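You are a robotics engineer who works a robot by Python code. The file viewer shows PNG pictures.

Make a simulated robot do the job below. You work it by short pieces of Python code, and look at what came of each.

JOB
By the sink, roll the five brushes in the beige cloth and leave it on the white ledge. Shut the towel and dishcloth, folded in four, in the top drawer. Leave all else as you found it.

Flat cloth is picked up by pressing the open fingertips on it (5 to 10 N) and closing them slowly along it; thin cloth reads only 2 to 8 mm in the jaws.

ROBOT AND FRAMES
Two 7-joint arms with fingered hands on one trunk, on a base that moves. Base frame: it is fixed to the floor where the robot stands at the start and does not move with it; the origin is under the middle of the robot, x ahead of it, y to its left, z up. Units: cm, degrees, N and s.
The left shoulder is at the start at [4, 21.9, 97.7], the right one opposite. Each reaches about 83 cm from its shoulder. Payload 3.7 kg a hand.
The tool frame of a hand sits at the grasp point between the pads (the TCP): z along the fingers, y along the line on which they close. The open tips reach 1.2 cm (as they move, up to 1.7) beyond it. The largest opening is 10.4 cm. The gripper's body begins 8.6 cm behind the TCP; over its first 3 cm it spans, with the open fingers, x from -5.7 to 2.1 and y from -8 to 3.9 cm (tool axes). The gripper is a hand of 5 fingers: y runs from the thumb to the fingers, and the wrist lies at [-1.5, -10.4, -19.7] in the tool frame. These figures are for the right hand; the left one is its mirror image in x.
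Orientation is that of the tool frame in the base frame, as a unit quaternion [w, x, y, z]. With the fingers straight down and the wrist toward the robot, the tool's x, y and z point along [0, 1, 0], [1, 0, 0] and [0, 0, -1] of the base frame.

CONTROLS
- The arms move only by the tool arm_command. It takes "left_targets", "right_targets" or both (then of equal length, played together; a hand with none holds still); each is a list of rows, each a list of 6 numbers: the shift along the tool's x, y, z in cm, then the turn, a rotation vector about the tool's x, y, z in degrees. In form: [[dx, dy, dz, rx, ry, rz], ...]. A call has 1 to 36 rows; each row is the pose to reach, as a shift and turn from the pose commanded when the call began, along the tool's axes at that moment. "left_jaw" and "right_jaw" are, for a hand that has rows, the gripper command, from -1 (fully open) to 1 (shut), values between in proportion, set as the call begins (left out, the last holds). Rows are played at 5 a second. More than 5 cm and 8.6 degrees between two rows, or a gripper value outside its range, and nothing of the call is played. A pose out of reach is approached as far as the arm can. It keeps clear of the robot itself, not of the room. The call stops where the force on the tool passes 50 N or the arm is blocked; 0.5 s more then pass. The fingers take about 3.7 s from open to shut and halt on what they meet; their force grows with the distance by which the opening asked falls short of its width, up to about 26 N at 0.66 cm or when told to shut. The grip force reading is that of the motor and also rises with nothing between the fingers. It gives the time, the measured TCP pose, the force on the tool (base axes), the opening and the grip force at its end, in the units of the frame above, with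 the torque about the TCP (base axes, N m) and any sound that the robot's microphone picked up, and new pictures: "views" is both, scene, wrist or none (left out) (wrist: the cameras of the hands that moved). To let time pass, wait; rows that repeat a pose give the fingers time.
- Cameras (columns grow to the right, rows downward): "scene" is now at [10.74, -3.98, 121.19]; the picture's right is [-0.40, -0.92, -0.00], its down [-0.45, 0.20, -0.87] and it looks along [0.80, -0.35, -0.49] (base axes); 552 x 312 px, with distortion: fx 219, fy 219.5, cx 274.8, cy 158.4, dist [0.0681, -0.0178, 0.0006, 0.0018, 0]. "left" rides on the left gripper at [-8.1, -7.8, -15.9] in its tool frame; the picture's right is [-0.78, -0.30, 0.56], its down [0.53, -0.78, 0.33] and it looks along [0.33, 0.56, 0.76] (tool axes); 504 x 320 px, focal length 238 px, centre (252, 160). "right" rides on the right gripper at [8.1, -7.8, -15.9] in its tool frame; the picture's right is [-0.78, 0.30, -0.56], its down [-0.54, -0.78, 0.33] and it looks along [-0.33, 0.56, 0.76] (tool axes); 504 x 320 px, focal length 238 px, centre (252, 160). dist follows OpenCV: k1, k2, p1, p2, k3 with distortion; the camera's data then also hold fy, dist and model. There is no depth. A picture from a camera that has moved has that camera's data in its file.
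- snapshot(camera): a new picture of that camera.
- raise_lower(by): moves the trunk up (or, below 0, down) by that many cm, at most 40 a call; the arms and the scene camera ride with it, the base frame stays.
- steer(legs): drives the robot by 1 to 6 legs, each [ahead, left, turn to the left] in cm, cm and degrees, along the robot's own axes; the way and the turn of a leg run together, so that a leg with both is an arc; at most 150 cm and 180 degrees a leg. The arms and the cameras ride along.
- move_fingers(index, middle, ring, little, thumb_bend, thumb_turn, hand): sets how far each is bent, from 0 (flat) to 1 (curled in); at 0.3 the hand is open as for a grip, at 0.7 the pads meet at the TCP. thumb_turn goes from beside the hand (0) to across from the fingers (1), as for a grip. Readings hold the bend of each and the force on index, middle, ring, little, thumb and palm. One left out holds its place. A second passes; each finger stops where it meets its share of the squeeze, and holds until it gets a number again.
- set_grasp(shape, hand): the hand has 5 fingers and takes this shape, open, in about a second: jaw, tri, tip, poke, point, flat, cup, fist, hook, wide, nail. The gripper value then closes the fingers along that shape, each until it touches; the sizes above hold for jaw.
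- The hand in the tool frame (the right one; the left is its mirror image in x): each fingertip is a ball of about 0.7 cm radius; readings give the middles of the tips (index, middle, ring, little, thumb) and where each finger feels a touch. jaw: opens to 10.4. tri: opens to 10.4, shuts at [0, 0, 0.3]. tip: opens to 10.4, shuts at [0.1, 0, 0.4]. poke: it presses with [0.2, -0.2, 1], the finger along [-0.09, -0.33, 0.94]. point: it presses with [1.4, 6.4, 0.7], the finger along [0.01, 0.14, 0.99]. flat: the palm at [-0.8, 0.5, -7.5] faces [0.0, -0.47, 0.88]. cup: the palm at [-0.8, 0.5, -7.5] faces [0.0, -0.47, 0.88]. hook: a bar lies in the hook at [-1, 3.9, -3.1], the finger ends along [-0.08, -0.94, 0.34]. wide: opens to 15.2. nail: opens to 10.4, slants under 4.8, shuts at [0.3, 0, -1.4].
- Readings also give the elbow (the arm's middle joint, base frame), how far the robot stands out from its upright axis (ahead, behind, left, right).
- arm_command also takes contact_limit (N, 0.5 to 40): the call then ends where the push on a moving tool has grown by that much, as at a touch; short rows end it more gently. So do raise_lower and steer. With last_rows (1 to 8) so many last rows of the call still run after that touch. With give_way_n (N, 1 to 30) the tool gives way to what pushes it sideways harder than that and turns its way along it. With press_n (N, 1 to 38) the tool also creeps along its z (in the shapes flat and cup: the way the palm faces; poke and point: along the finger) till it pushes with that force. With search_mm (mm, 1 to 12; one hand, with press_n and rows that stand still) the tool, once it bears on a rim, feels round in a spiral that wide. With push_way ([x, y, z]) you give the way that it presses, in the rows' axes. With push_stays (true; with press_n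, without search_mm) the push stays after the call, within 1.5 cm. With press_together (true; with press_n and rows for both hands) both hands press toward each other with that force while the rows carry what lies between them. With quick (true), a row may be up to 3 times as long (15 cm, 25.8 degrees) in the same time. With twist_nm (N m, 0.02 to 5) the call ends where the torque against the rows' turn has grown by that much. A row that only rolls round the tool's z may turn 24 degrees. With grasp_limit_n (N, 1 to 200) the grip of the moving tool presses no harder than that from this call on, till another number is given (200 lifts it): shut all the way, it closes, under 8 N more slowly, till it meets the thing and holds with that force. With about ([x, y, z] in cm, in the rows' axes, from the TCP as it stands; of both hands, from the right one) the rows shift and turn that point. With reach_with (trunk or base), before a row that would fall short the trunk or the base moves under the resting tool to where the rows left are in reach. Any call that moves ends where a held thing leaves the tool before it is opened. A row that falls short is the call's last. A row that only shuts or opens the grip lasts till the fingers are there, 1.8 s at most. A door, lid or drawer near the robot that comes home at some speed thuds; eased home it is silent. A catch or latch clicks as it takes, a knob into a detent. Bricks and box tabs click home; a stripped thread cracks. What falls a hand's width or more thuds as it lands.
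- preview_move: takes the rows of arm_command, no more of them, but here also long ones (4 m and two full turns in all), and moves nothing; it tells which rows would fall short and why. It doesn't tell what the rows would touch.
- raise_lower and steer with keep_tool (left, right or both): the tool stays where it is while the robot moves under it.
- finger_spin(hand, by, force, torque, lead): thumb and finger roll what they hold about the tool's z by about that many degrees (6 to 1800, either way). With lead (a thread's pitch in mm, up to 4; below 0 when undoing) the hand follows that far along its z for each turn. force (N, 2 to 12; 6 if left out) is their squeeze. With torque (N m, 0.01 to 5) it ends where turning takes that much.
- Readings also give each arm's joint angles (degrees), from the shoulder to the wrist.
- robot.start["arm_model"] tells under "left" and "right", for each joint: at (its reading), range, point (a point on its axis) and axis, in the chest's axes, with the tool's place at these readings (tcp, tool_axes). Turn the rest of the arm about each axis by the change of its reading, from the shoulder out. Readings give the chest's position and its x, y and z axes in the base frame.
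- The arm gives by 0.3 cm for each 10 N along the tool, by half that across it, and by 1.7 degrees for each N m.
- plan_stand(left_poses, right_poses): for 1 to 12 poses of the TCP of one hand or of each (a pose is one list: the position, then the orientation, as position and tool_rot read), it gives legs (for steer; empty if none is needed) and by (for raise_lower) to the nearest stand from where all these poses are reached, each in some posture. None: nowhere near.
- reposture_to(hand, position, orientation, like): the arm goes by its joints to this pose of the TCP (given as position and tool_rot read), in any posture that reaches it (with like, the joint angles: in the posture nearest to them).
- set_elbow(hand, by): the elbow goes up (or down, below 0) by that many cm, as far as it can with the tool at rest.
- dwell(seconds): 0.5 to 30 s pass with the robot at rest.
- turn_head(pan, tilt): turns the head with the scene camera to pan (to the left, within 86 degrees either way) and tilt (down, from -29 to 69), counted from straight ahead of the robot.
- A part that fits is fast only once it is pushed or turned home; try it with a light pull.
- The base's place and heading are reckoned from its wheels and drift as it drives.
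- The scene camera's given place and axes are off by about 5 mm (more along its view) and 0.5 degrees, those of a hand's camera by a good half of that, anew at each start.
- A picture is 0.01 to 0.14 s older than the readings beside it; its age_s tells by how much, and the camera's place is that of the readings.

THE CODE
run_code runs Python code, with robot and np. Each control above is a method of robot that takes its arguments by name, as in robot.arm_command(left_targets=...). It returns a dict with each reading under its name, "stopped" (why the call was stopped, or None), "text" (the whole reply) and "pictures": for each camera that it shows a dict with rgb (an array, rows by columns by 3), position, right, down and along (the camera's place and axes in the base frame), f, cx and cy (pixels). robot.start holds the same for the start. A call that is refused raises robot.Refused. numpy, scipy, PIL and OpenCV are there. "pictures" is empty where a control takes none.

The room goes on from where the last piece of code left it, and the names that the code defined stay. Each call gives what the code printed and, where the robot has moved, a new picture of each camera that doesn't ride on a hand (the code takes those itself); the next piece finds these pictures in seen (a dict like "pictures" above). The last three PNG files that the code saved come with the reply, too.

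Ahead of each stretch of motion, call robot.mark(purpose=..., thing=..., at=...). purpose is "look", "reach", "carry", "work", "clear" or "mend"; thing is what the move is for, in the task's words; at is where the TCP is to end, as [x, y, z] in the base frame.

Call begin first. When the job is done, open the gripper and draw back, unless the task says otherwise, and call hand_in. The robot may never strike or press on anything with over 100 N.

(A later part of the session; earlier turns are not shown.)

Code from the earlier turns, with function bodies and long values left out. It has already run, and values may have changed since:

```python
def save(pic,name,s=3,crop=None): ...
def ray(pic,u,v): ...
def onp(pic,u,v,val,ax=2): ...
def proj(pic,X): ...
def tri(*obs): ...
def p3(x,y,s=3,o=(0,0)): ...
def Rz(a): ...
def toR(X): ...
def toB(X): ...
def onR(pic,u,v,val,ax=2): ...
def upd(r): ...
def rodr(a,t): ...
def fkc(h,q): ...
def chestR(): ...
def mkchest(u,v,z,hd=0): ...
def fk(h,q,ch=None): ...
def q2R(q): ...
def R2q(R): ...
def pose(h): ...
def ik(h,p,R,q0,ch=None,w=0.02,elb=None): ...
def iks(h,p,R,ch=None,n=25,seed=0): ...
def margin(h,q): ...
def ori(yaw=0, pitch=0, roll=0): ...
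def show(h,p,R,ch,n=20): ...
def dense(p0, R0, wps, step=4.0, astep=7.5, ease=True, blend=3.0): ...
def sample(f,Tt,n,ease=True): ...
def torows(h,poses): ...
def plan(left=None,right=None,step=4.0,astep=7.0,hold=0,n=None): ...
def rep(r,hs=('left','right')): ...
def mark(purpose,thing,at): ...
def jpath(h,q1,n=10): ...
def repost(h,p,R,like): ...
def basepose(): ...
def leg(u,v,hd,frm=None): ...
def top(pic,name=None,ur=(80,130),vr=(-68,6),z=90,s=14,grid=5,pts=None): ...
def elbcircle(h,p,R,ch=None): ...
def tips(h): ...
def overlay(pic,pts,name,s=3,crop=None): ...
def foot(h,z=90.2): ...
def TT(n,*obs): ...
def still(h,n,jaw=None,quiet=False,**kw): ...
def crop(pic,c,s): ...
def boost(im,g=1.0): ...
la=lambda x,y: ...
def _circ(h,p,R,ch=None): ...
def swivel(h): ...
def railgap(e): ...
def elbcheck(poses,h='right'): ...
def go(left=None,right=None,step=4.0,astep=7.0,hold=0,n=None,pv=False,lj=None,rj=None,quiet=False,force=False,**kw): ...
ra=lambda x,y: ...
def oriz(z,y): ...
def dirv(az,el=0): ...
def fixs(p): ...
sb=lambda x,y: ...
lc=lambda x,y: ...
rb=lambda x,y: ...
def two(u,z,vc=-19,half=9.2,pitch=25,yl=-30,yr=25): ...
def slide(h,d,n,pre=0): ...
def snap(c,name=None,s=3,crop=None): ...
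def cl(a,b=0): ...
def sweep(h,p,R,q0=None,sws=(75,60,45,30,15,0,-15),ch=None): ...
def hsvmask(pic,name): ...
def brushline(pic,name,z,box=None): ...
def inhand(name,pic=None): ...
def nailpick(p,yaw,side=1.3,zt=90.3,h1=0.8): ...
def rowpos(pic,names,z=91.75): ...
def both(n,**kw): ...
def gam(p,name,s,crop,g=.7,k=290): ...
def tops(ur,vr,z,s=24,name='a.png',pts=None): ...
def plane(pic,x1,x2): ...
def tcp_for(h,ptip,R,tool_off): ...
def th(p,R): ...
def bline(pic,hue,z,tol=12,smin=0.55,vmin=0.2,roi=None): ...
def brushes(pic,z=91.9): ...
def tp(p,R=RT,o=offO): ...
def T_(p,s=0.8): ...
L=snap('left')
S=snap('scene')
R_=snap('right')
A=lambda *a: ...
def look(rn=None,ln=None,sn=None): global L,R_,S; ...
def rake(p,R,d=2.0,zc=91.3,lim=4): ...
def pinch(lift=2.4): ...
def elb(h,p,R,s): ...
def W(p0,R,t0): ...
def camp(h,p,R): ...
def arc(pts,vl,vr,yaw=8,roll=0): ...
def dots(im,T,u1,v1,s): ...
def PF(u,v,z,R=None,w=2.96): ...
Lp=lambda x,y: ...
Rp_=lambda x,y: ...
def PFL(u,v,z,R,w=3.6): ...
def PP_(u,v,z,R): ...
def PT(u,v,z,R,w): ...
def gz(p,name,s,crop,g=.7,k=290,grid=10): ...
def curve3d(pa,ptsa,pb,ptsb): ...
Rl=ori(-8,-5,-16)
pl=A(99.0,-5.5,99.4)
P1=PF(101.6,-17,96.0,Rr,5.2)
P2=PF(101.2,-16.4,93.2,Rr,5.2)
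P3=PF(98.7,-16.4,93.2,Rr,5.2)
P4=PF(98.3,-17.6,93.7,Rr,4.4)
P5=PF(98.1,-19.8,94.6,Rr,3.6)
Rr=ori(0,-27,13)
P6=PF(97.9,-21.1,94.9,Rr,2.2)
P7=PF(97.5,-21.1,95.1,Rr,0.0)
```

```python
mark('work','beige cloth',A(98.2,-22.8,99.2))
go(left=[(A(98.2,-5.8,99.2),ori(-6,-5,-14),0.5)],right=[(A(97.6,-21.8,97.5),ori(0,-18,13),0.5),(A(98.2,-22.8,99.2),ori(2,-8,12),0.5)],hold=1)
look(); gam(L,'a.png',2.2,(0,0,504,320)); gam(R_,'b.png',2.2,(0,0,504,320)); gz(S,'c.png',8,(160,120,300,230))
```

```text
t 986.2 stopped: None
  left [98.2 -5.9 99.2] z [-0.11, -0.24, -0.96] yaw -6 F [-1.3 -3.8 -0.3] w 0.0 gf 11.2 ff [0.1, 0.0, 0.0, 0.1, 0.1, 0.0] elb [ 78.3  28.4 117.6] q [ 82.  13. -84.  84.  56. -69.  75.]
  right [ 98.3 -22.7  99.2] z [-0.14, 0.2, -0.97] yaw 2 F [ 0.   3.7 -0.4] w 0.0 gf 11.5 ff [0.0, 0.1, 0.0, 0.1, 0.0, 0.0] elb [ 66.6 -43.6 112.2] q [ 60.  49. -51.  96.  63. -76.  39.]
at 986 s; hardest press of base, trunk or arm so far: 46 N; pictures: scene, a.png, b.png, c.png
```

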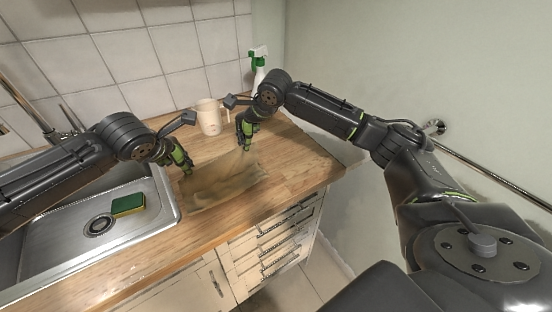

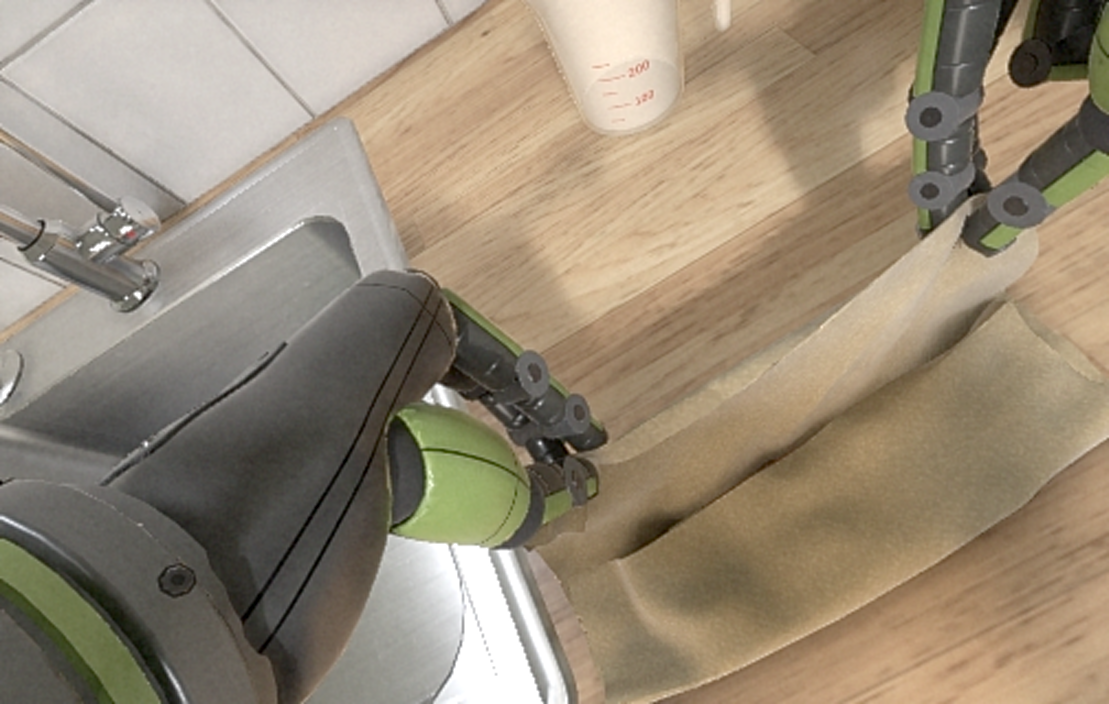

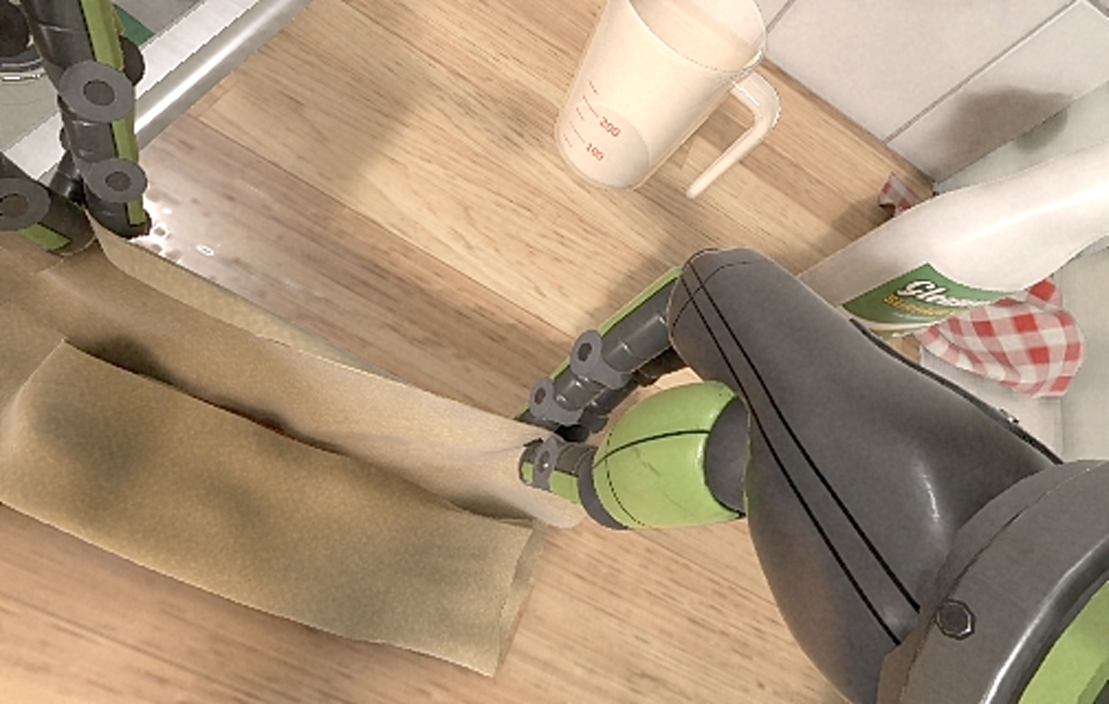

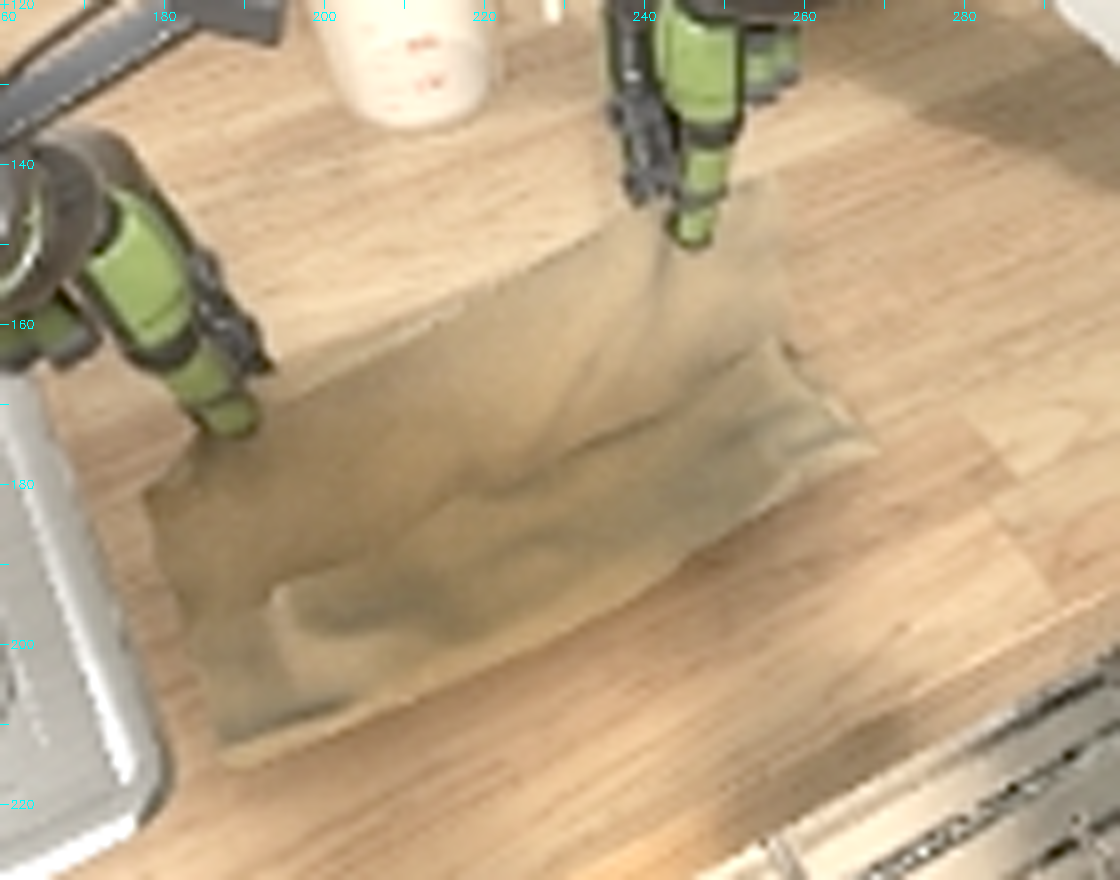

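```python
tops((84,104),(-29,0),92,s=20,name='c.png')
pts=[(95.8,99.0,2),(93.0,98.5,14),(90.8,97.0,26)]
Lw=[];Rw=[]
for u,z,pt in pts:
    Rl=ori(-7,pt,-12); Rr=ori(5,pt,11)
    Lw.append((PP_(u,-6.4,z,Rl),Rl,0.9)); Rw.append((PP_(u,-22.3,z,Rr),Rr,0.9))
mark('work','beige cloth',Rw[-1][0])
go(left=Lw,right=Rw,hold=1,astep=5)
look(); gam(L,'a.png',2.2,(0,0,504,320)); gam(R_,'b.png',2.2,(0,0,504,320))
```

```text
t 989.2 stopped: None
  left [90.6 -6.2 97.3] z [0.4, -0.25, -0.88] yaw -7 F [-1.5 -1.4  0.1] w 0.0 gf 11.2 ff [0.1, 0.1, 0.0, 0.0, 0.0, 0.0] elb [ 77.1  30.4 113.5] q [ 75.  17. -99. 115.   6. -82. 104.]
  right [ 90.6 -22.6  97.4] z [0.41, 0.23, -0.88] yaw 5 F [-0.4  0.6  0.7] w 0.0 gf 10.7 ff [0.0, 0.0, 0.0, 0.0, 0.0, 0.1] elb [ 52.9 -50.3 112.4] q [ 25.  72. -44. 129.  14. -41.  72.]
at 989 s; hardest press of base, trunk or arm so far: 46 N; pictures: scene, c.png, a.png, b.png
```

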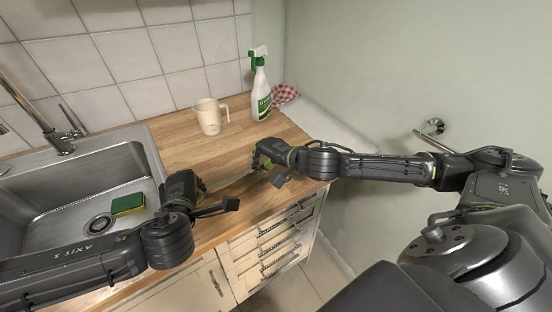

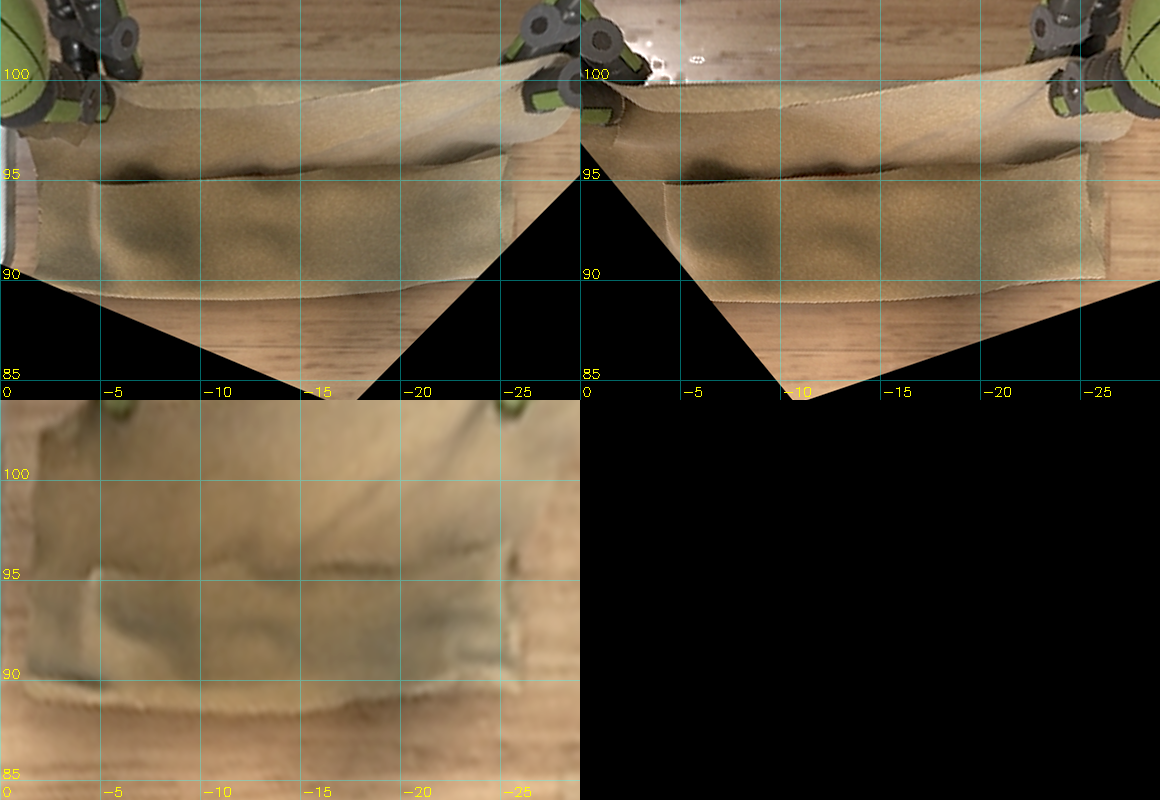

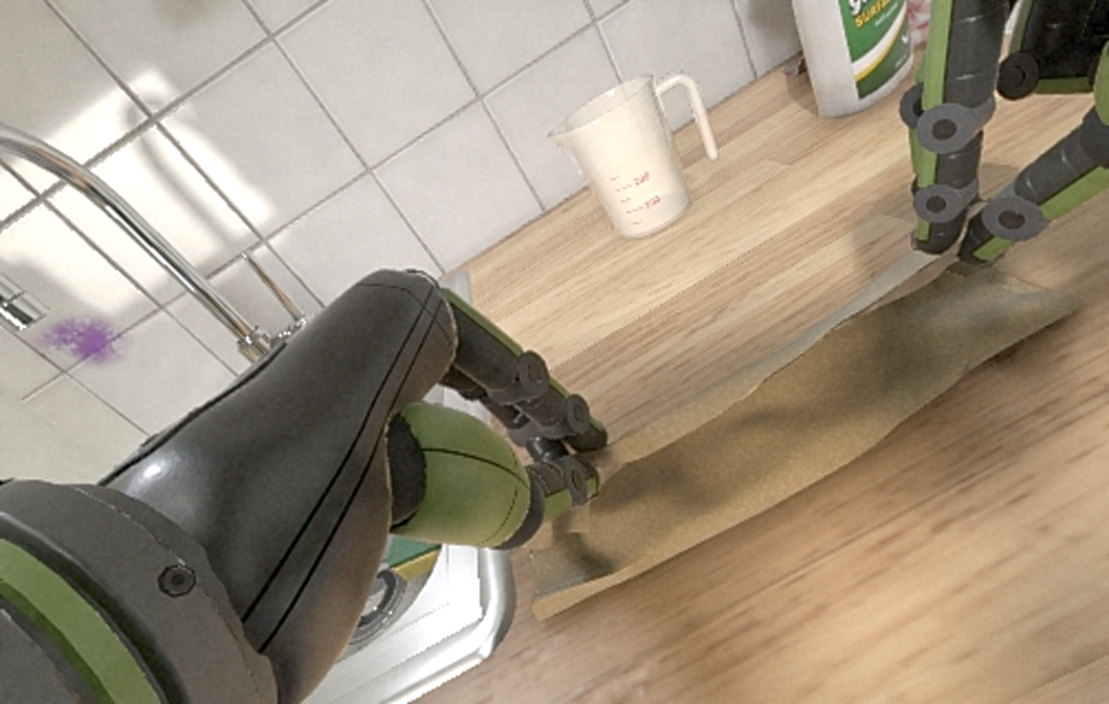

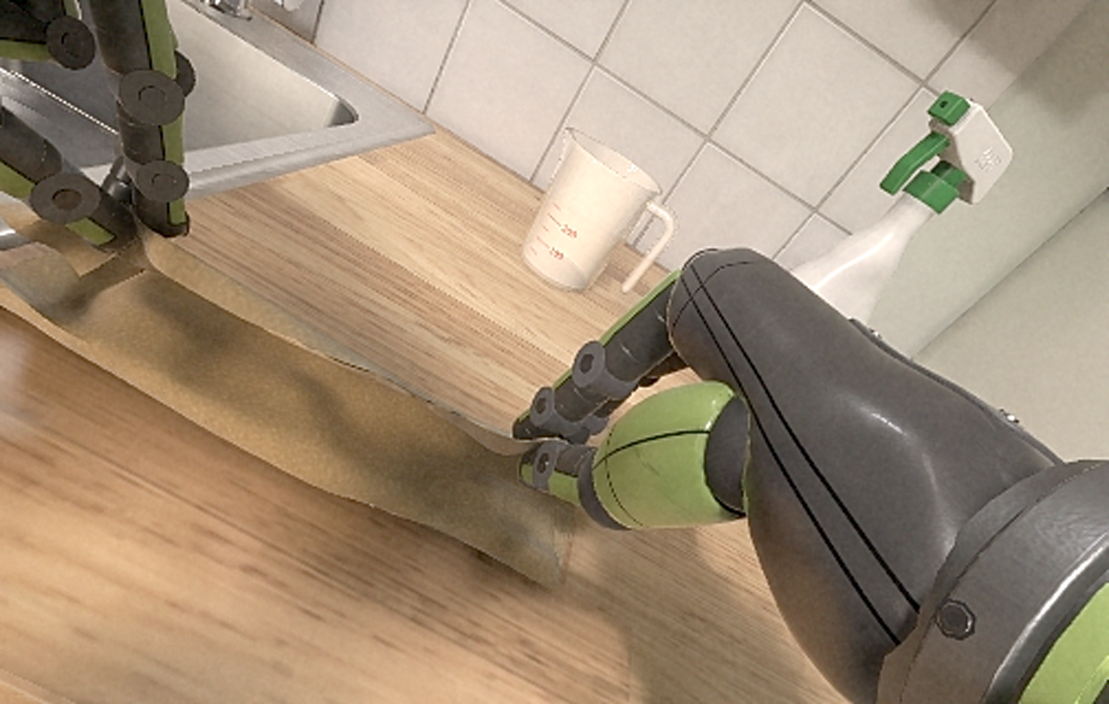

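```python
for nm,pic,pp in (('L',L,[(540,618),(650,570),(750,520),(870,445),(960,375),(1075,312)]),('R',R_,[(5,315),(150,400),(300,480),(450,540),(562,590)])):
    print(nm,[onR(pic,x/2.2,y/2.2,91.4).round(1).tolist() for x,y in pp])
pts=[(89.0,95.4,36),(87.9,94.1,43)]
Lw=[];Rw=[]
for u,z,pt in pts:
    Rl=ori(-7,pt,-11); Rr=ori(5,pt,10)
    Lw.append((PP_(u,-6.5,z,Rl),Rl,0.7)); Rw.append((PP_(u,-22.3,z,Rr),Rr,0.7))
go(left=Lw,right=Rw,pv=True)
mark('work','beige cloth',Rw[-1][0])
go(left=Lw,right=Rw,hold=1,astep=4)
look(); gam(L,'a.png',2.2,(0,0,504,320)); gam(R_,'b.png',2.2,(0,0,504,320)); gz(S,'c.png',8,(160,130,300,230))
```

```text
L [[89.3, -1.6, 91.4], [88.8, -6.5, 91.4], [88.5, -10.8, 91.4], [88.8, -16.2, 91.4], [89.6, -20.7, 91.4], [89.5, -25.4, 91.4]]
R [[89.1, -3.4, 91.4], [88.8, -9.2, 91.4], [88.7, -15.3, 91.4], [89.5, -21.5, 91.4], [89.9, -26.7, 91.4]]
swivel, rail gap now, with drift: (84, np.float64(2.0), np.float64(2.0))
8 rows: every row is in reach
t 991.5 stopped: None
  left [87.6 -6.4 94.4] z [0.64, -0.28, -0.72] yaw -7 F [-1.4 -0.4 -0.1] w 0.0 gf 11.0 ff [0.1, 0.0, 0.1, 0.0, 0.0, 0.0] elb [ 75.7  28.8 108.9] q [  67.   14. -112.  115.  -23.  -92.  112.]
  right [ 87.6 -22.4  94.3] z [0.65, 0.24, -0.72] yaw 5 F [-0.4 -0.1  1.7] w 0.0 gf 11.4 ff [0.1, 0.1, 0.0, 0.0, 0.0, 0.0] elb [ 47.  -49.1 108. ] q [ -7.  66. -30. 129. -42. -34. 103.]
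at 992 s; hardest press of base, trunk or arm so far: 46 N; pictures: scene, a.png, b.png, c.png
```

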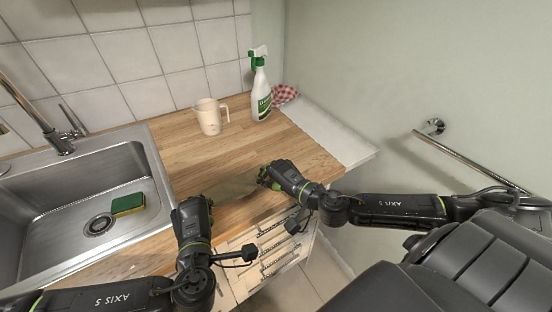

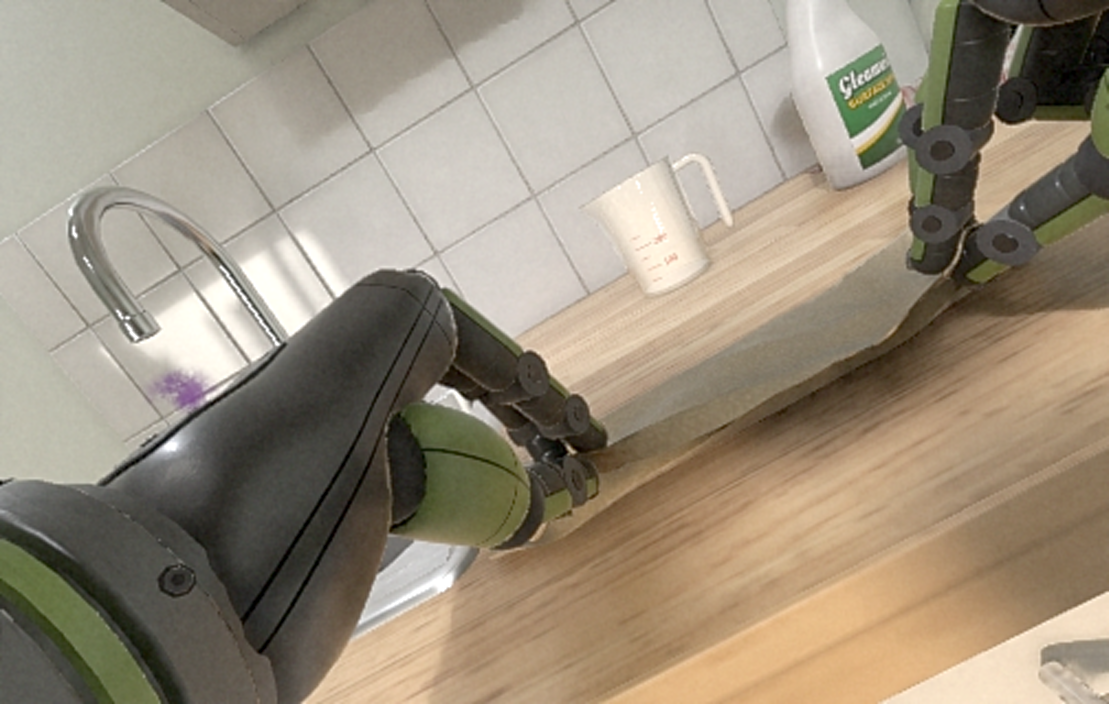

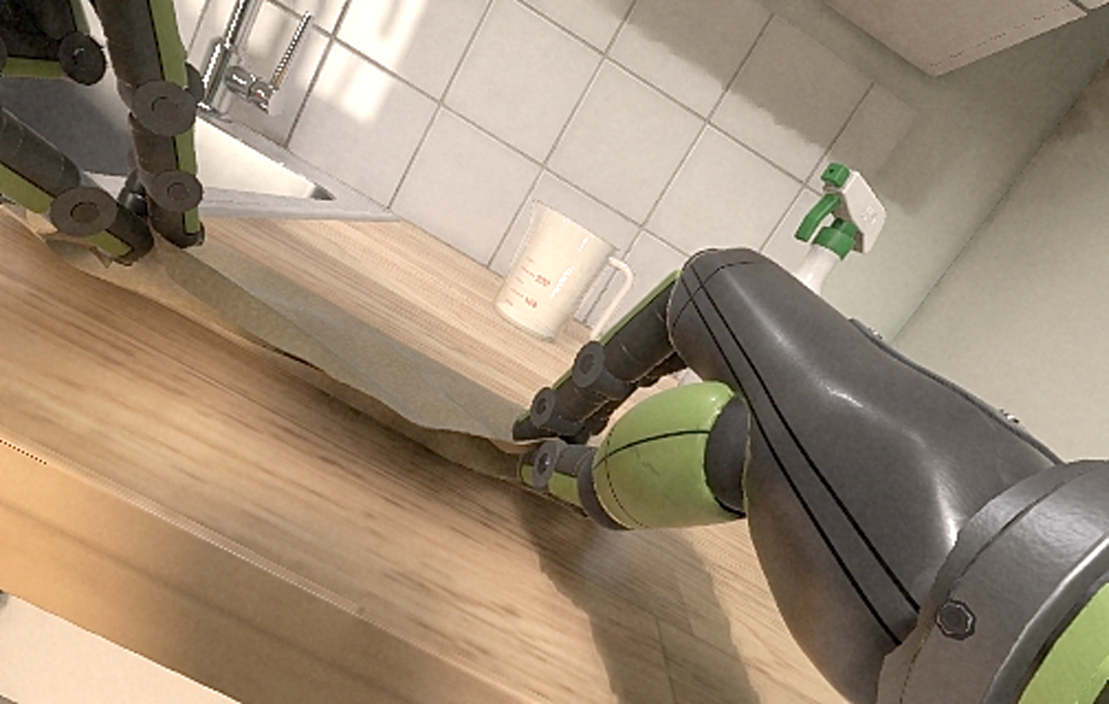

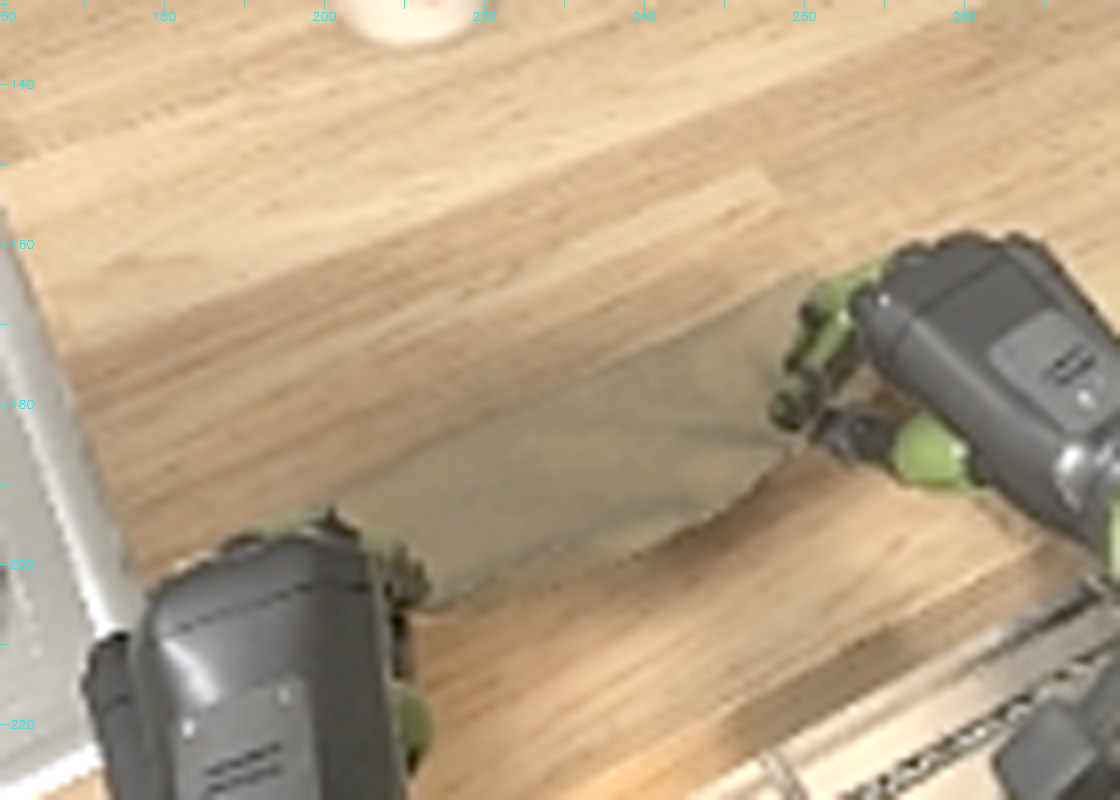

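```python
for nm,pic,pp in (('L',L,[(490,555),(620,500),(750,425),(880,350),(950,305)]),('R',R_,[(100,275),(200,325),(310,368),(400,432),(500,478),(580,515)])):
    print(nm,[onR(pic,x/2.2,y/2.2,91.3).round(1).tolist() for x,y in pp])
print('far',[onR(S,x,y,92.2).round(1).tolist() for x,y in [(185,199),(203,190.5),(220,181),(240,173),(260,163)]])
print('hem',[onR(S,x,y,93.5).round(1).tolist() for x,y in [(214,205.5),(225,203),(240,198),(250,193),(258,186)]])
print(tips('left'),tips('right'))
gz(L,'a.png',4,(210,100,490,280)); gz(R_,'b.png',4,(0,80,280,260))
```

```text
L [[89.0, -1.4, 91.3], [87.9, -7.3, 91.3], [88.2, -13.0, 91.3], [88.5, -18.7, 91.3], [89.0, -22.1, 91.3]]
R [[88.5, -5.3, 91.3], [88.6, -9.1, 91.3], [89.8, -12.9, 91.3], [88.5, -17.4, 91.3], [89.0, -21.7, 91.3], [89.5, -25.5, 91.3]]
far [[94.6, -2.1, 92.2], [94.7, -7.2, 92.2], [95.3, -12.5, 92.2], [95.0, -18.9, 92.2], [95.4, -26.2, 92.2]]
hem [[87.4, -7.9, 93.5], [86.6, -10.6, 93.5], [85.8, -14.6, 93.5], [85.8, -17.6, 93.5], [86.8, -20.7, 93.5]]
[[87.7 -7.5 94.3]
 [88.4 -5.9 94. ]
 [83.8 -2.2 98.5]
 [83.6 -0.8 98.6]
 [87.2 -6.5 93.5]] [[ 87.8 -21.5  94.2]
 [ 88.3 -23.   93.9]
 [ 83.5 -26.4  98.3]
 [ 83.3 -27.7  98.4]
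 [ 87.3 -22.3  93.5]]
at 992 s; hardest press of base, trunk or arm so far: 46 N; pictures: a.png, b.png
```

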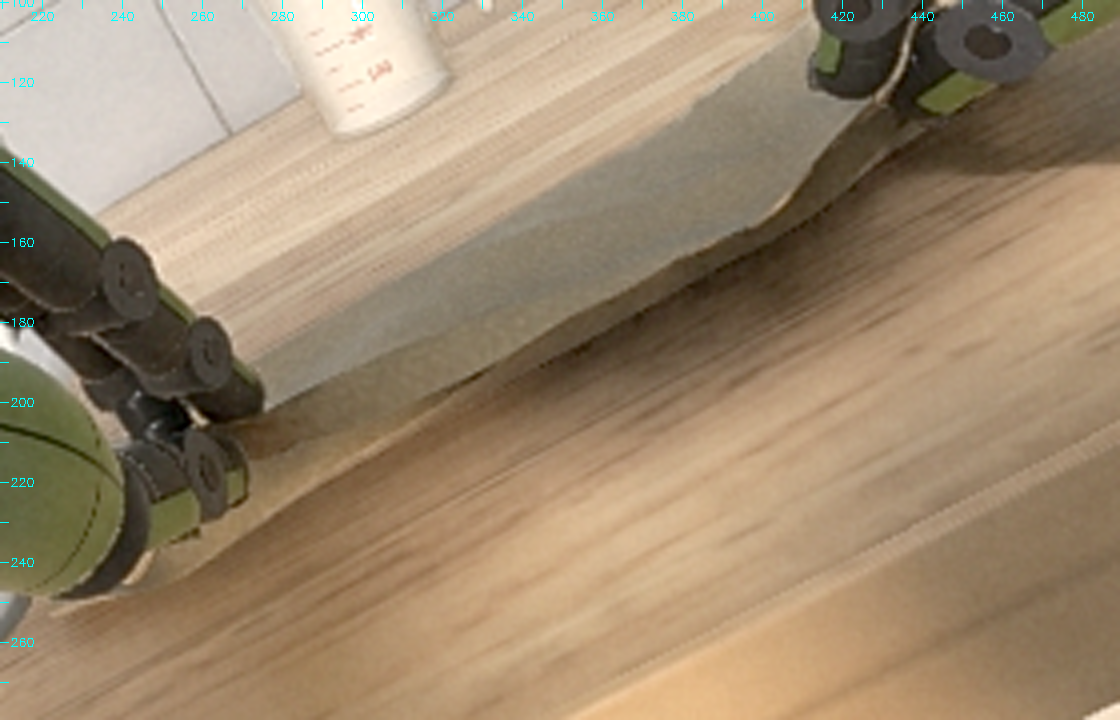

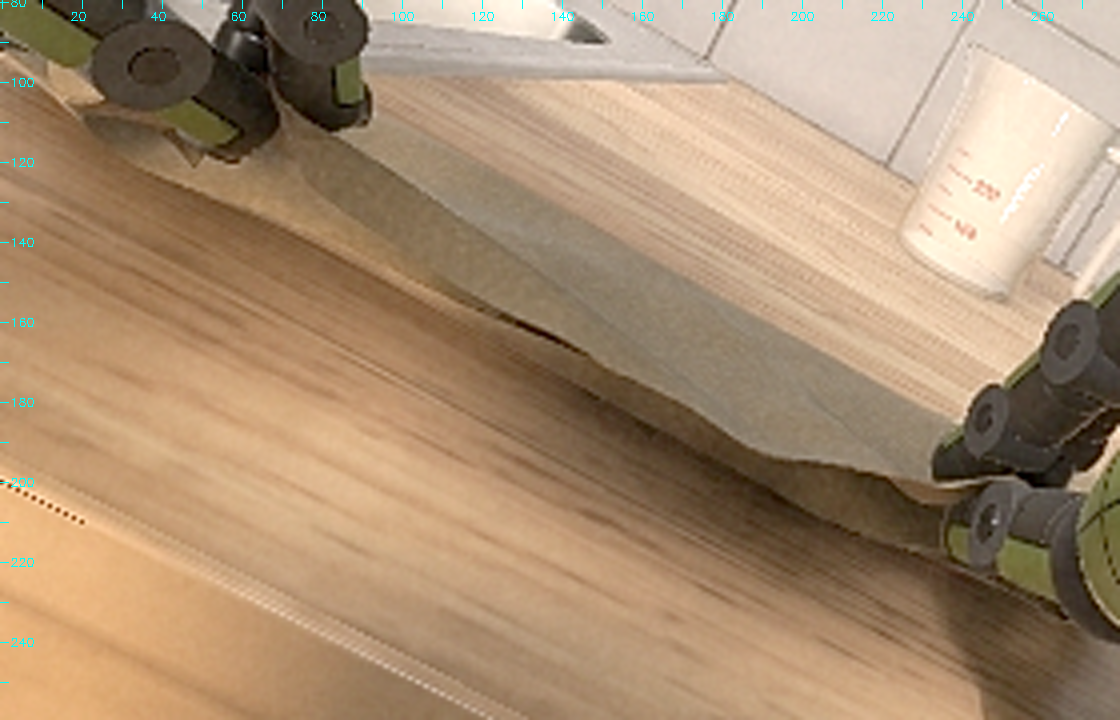

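```python
Rl=ori(-7,42,-10); Rr=ori(5,42,9)
mark('work','beige cloth',PP_(86.9,-22.3,92.8,Rr))
go(left=[(PP_(86.9,-6.5,92.8,Rl),Rl,0.6)],right=[(PP_(86.9,-22.3,92.8,Rr),Rr,0.6)],quiet=True)
mark('clear','beige cloth',A(85,-22.3,94))
go(left=[(PT(86.0,-6.4,92.1,Rl,1.8),Rl,0.3)],right=[(PT(86.0,-22.4,92.1,Rr,1.8),Rr,0.3)],lj=0.6,rj=0.6,quiet=True)
look(); gz(L,'a.png',4,(210,100,490,280))
go(left=[(PT(84.2,-6.0,92.2,Rl,2.2),Rl,0.7),(A(85.5,-5,97.5),ori(-10,25,-10),1.2)],right=[(PT(84.2,-22.6,92.2,Rr,2.2),Rr,0.7),(A(85.5,-22.5,97.5),ori(3,25,8),1.2)],hold=1,astep=5)
look(); gam(L,'b.png',2.2,(0,0,504,320)); gam(R_,'c.png',2.2,(0,0,504,320))
```

```text
t 995.7 stopped: None
  left [85.5 -5.  97.4] z [0.38, -0.25, -0.89] yaw -10 F [-1.5 -0.2  0. ] w 2.08 gf 0.0 ff [0.0, 0.1, 0.1, 0.0, 0.1, 0.0] elb [ 76.5  31.2 112.5] q [  73.   18. -100.  125.    5.  -89.  103.]
  right [ 85.6 -22.5  97.5] z [0.41, 0.16, -0.9] yaw 3 F [-0.5 -0.2  0.8] w 2.06 gf 0.1 ff [0.0, 0.1, 0.0, 0.0, 0.0, 0.1] elb [ 50.4 -51.  113.3] q [ 12.  76. -36. 140.   6. -50.  78.]
at 996 s; hardest press of base, trunk or arm so far: 46 N; pictures: scene, a.png, b.png, c.png
```

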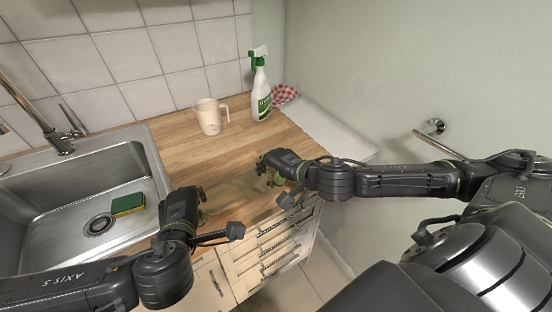

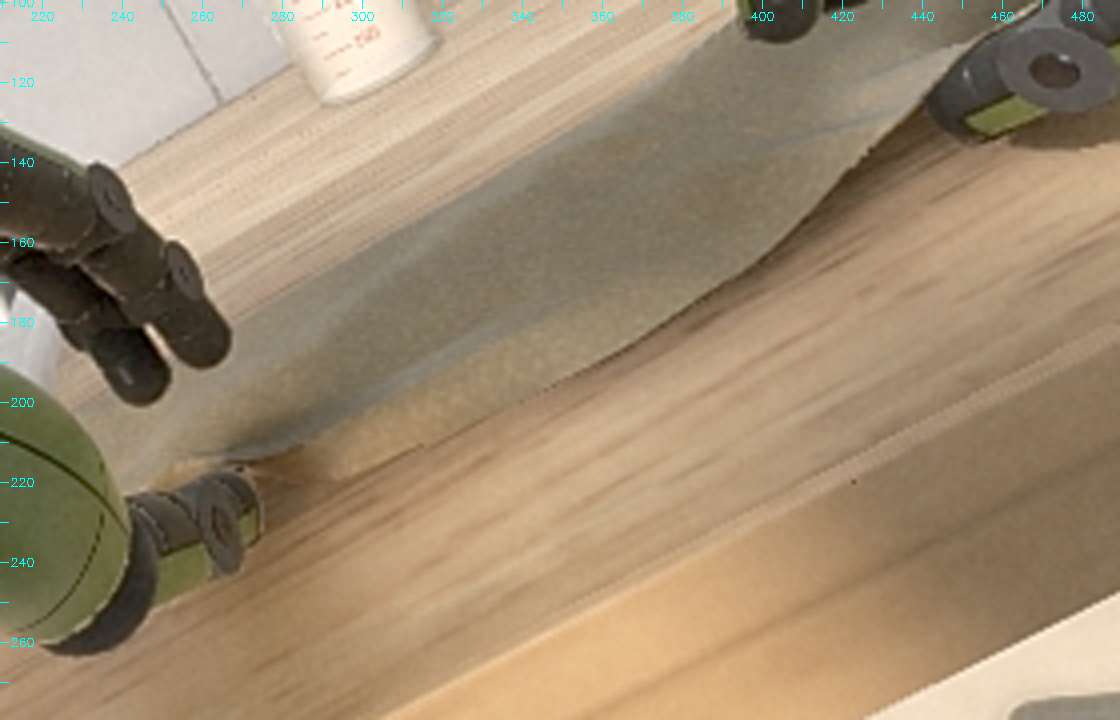

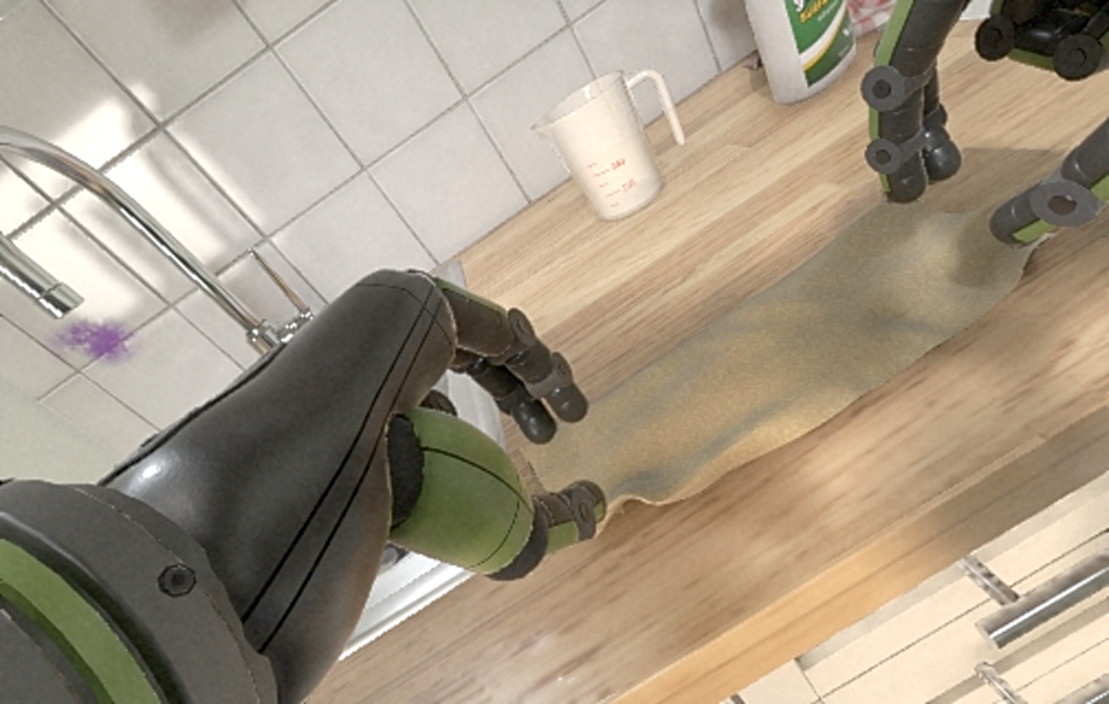

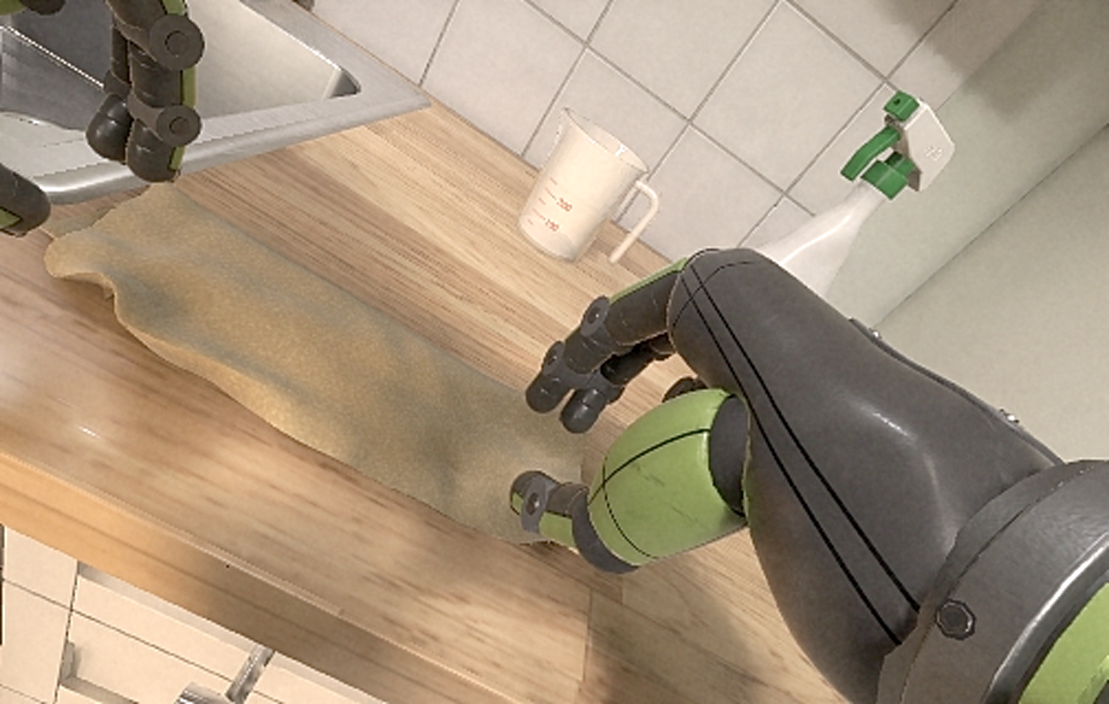

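```python
tops((80,100),(-30,1),91.8,s=19,name='a.png'); gz(S,'b.png',8,(160,130,300,230))
```

```text
at 996 s; hardest press of base, trunk or arm so far: 46 N; pictures: a.png, b.png
```

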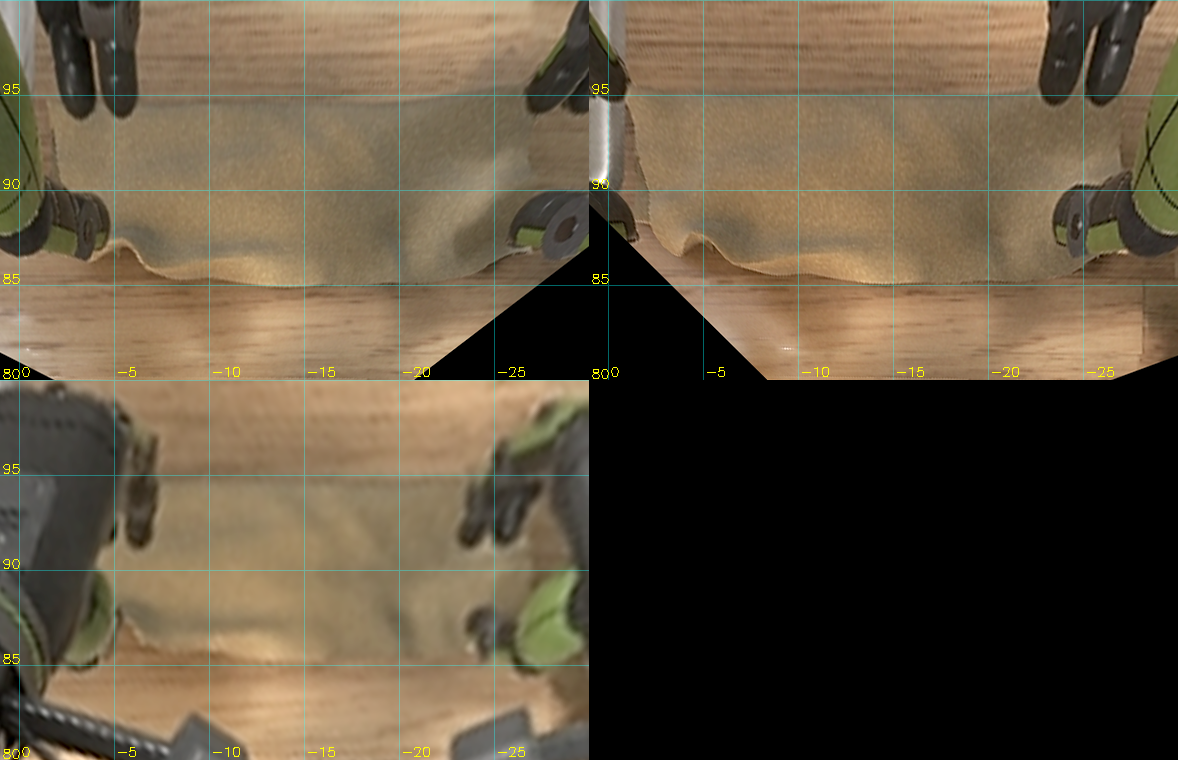

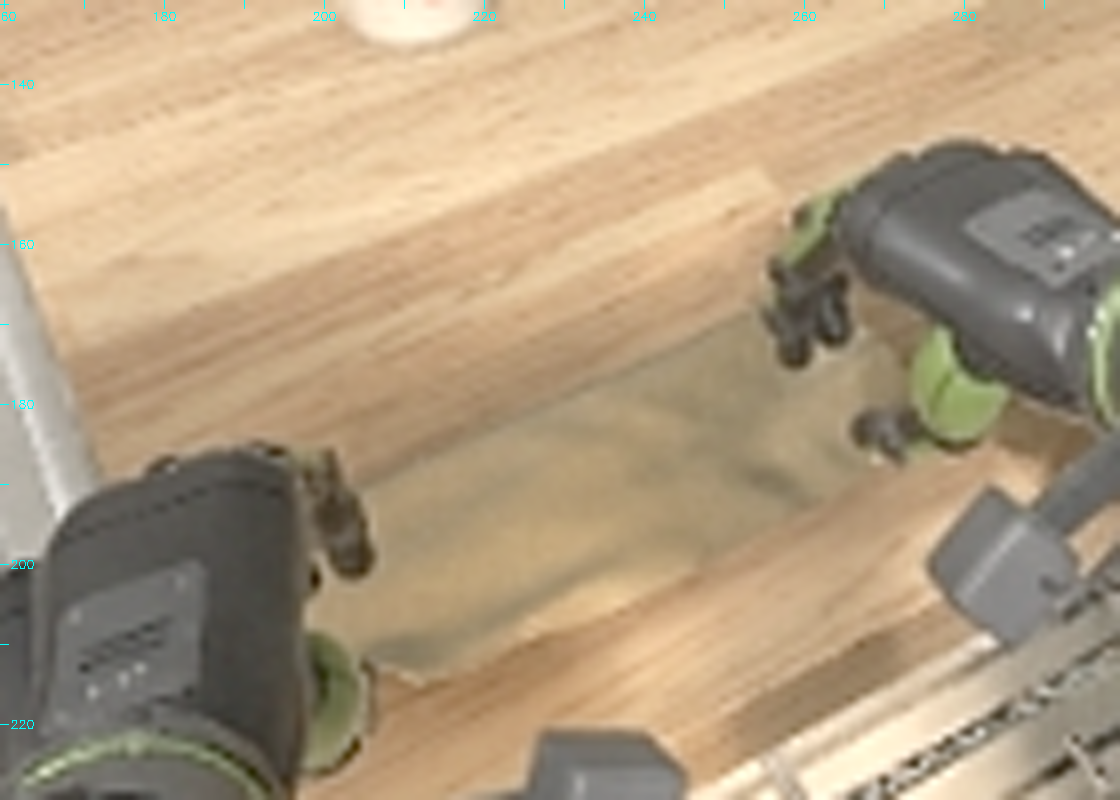

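```python
print([j['range'] for j in robot.start['arm_model']['right']['joints']] if 'joints' in robot.start['arm_model']['right'] else robot.start['arm_model']['right'].keys())
Rr=ori(0,0,0); Rl=ori(-50,18,-8)
pr=A(91.0,-13.6,92.3); pl=A(90,2.5,100)
print(camp('left',pl,Rl),camp('right',pr,Rr))
go(left=[(pl,Rl)],right=[(A(90,-16,98),ori(0,6,2)),(pr+A(0,0,2.5),Rr),(pr,Rr)],step=1.5,pv=True)
for pt in (-25,-35,-45):
    go(right=[(A(93.5,-13.6,93.3),ori(0,pt,0))],pv=True)
```

```text
dict_keys(['at', 'range', 'point', 'axis', 'slides', 'tcp', 'tool_axes'])
[ 77.4   8.4 113.6] [ 83.2  -5.5 108.2]
swivel, rail gap now, with drift: (86, np.float64(2.9), np.float64(2.9))
11 rows: every row is in reach
swivel, rail gap now, with drift: (86, np.float64(2.9), np.float64(2.9))
9 rows: every row is in reach
swivel, rail gap now, with drift: (86, np.float64(2.9), np.float64(2.9))
10 rows: every row is in reach
swivel, rail gap now, with drift: (86, np.float64(2.9), np.float64(2.9))
12 rows: every row is in reach
at 996 s; hardest press of base, trunk or arm so far: 46 N; pictures: scene
```

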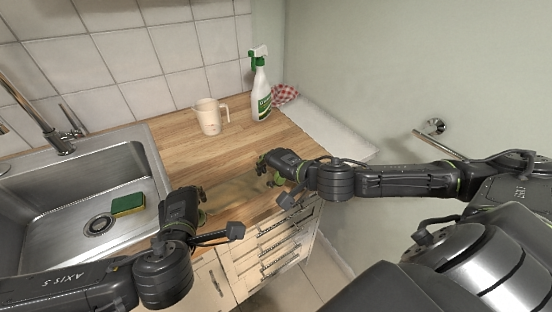

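```python
mark('reach','beige cloth with brushes',pr)
pr=A(91.1,-13.6,92.35)
go(left=[(pl,Rl,1.5)],right=[(A(89.5,-17,98),ori(0,8,2),1.5),(pr+A(0,0,2.8),Rr,1.2)],rj=-0.56,quiet=True)
go(right=[(pr,Rr,0.6)],contact_limit=3,hold=1)
print(tips('right'))
look(); gam(L,'a.png',2.2,(0,0,504,320)); gam(R_,'b.png',2.2,(0,0,504,320))
```

```text
t 1000.4 stopped: None
  right [ 91.1 -13.7  92.3] z [0.0, -0.0, -1.0] yaw 0 F [0.  0.  0.3] w 8.2 gf 0.0 ff [0.0, 0.0, 0.0, 0.1, 0.1, 0.0] elb [ 65.6 -38.9 103.7] q [ 43.  38. -52. 118.  27. -90.  56.]
[[ 95.9 -12.8  92. ]
 [ 95.8 -14.6  92. ]
 [ 90.3 -16.2  97.8]
 [ 90.3 -17.3  98.5]
 [ 86.2 -13.6  92.1]]
at 1000 s; hardest press of base, trunk or arm so far: 46 N; pictures: scene, a.png, b.png
```

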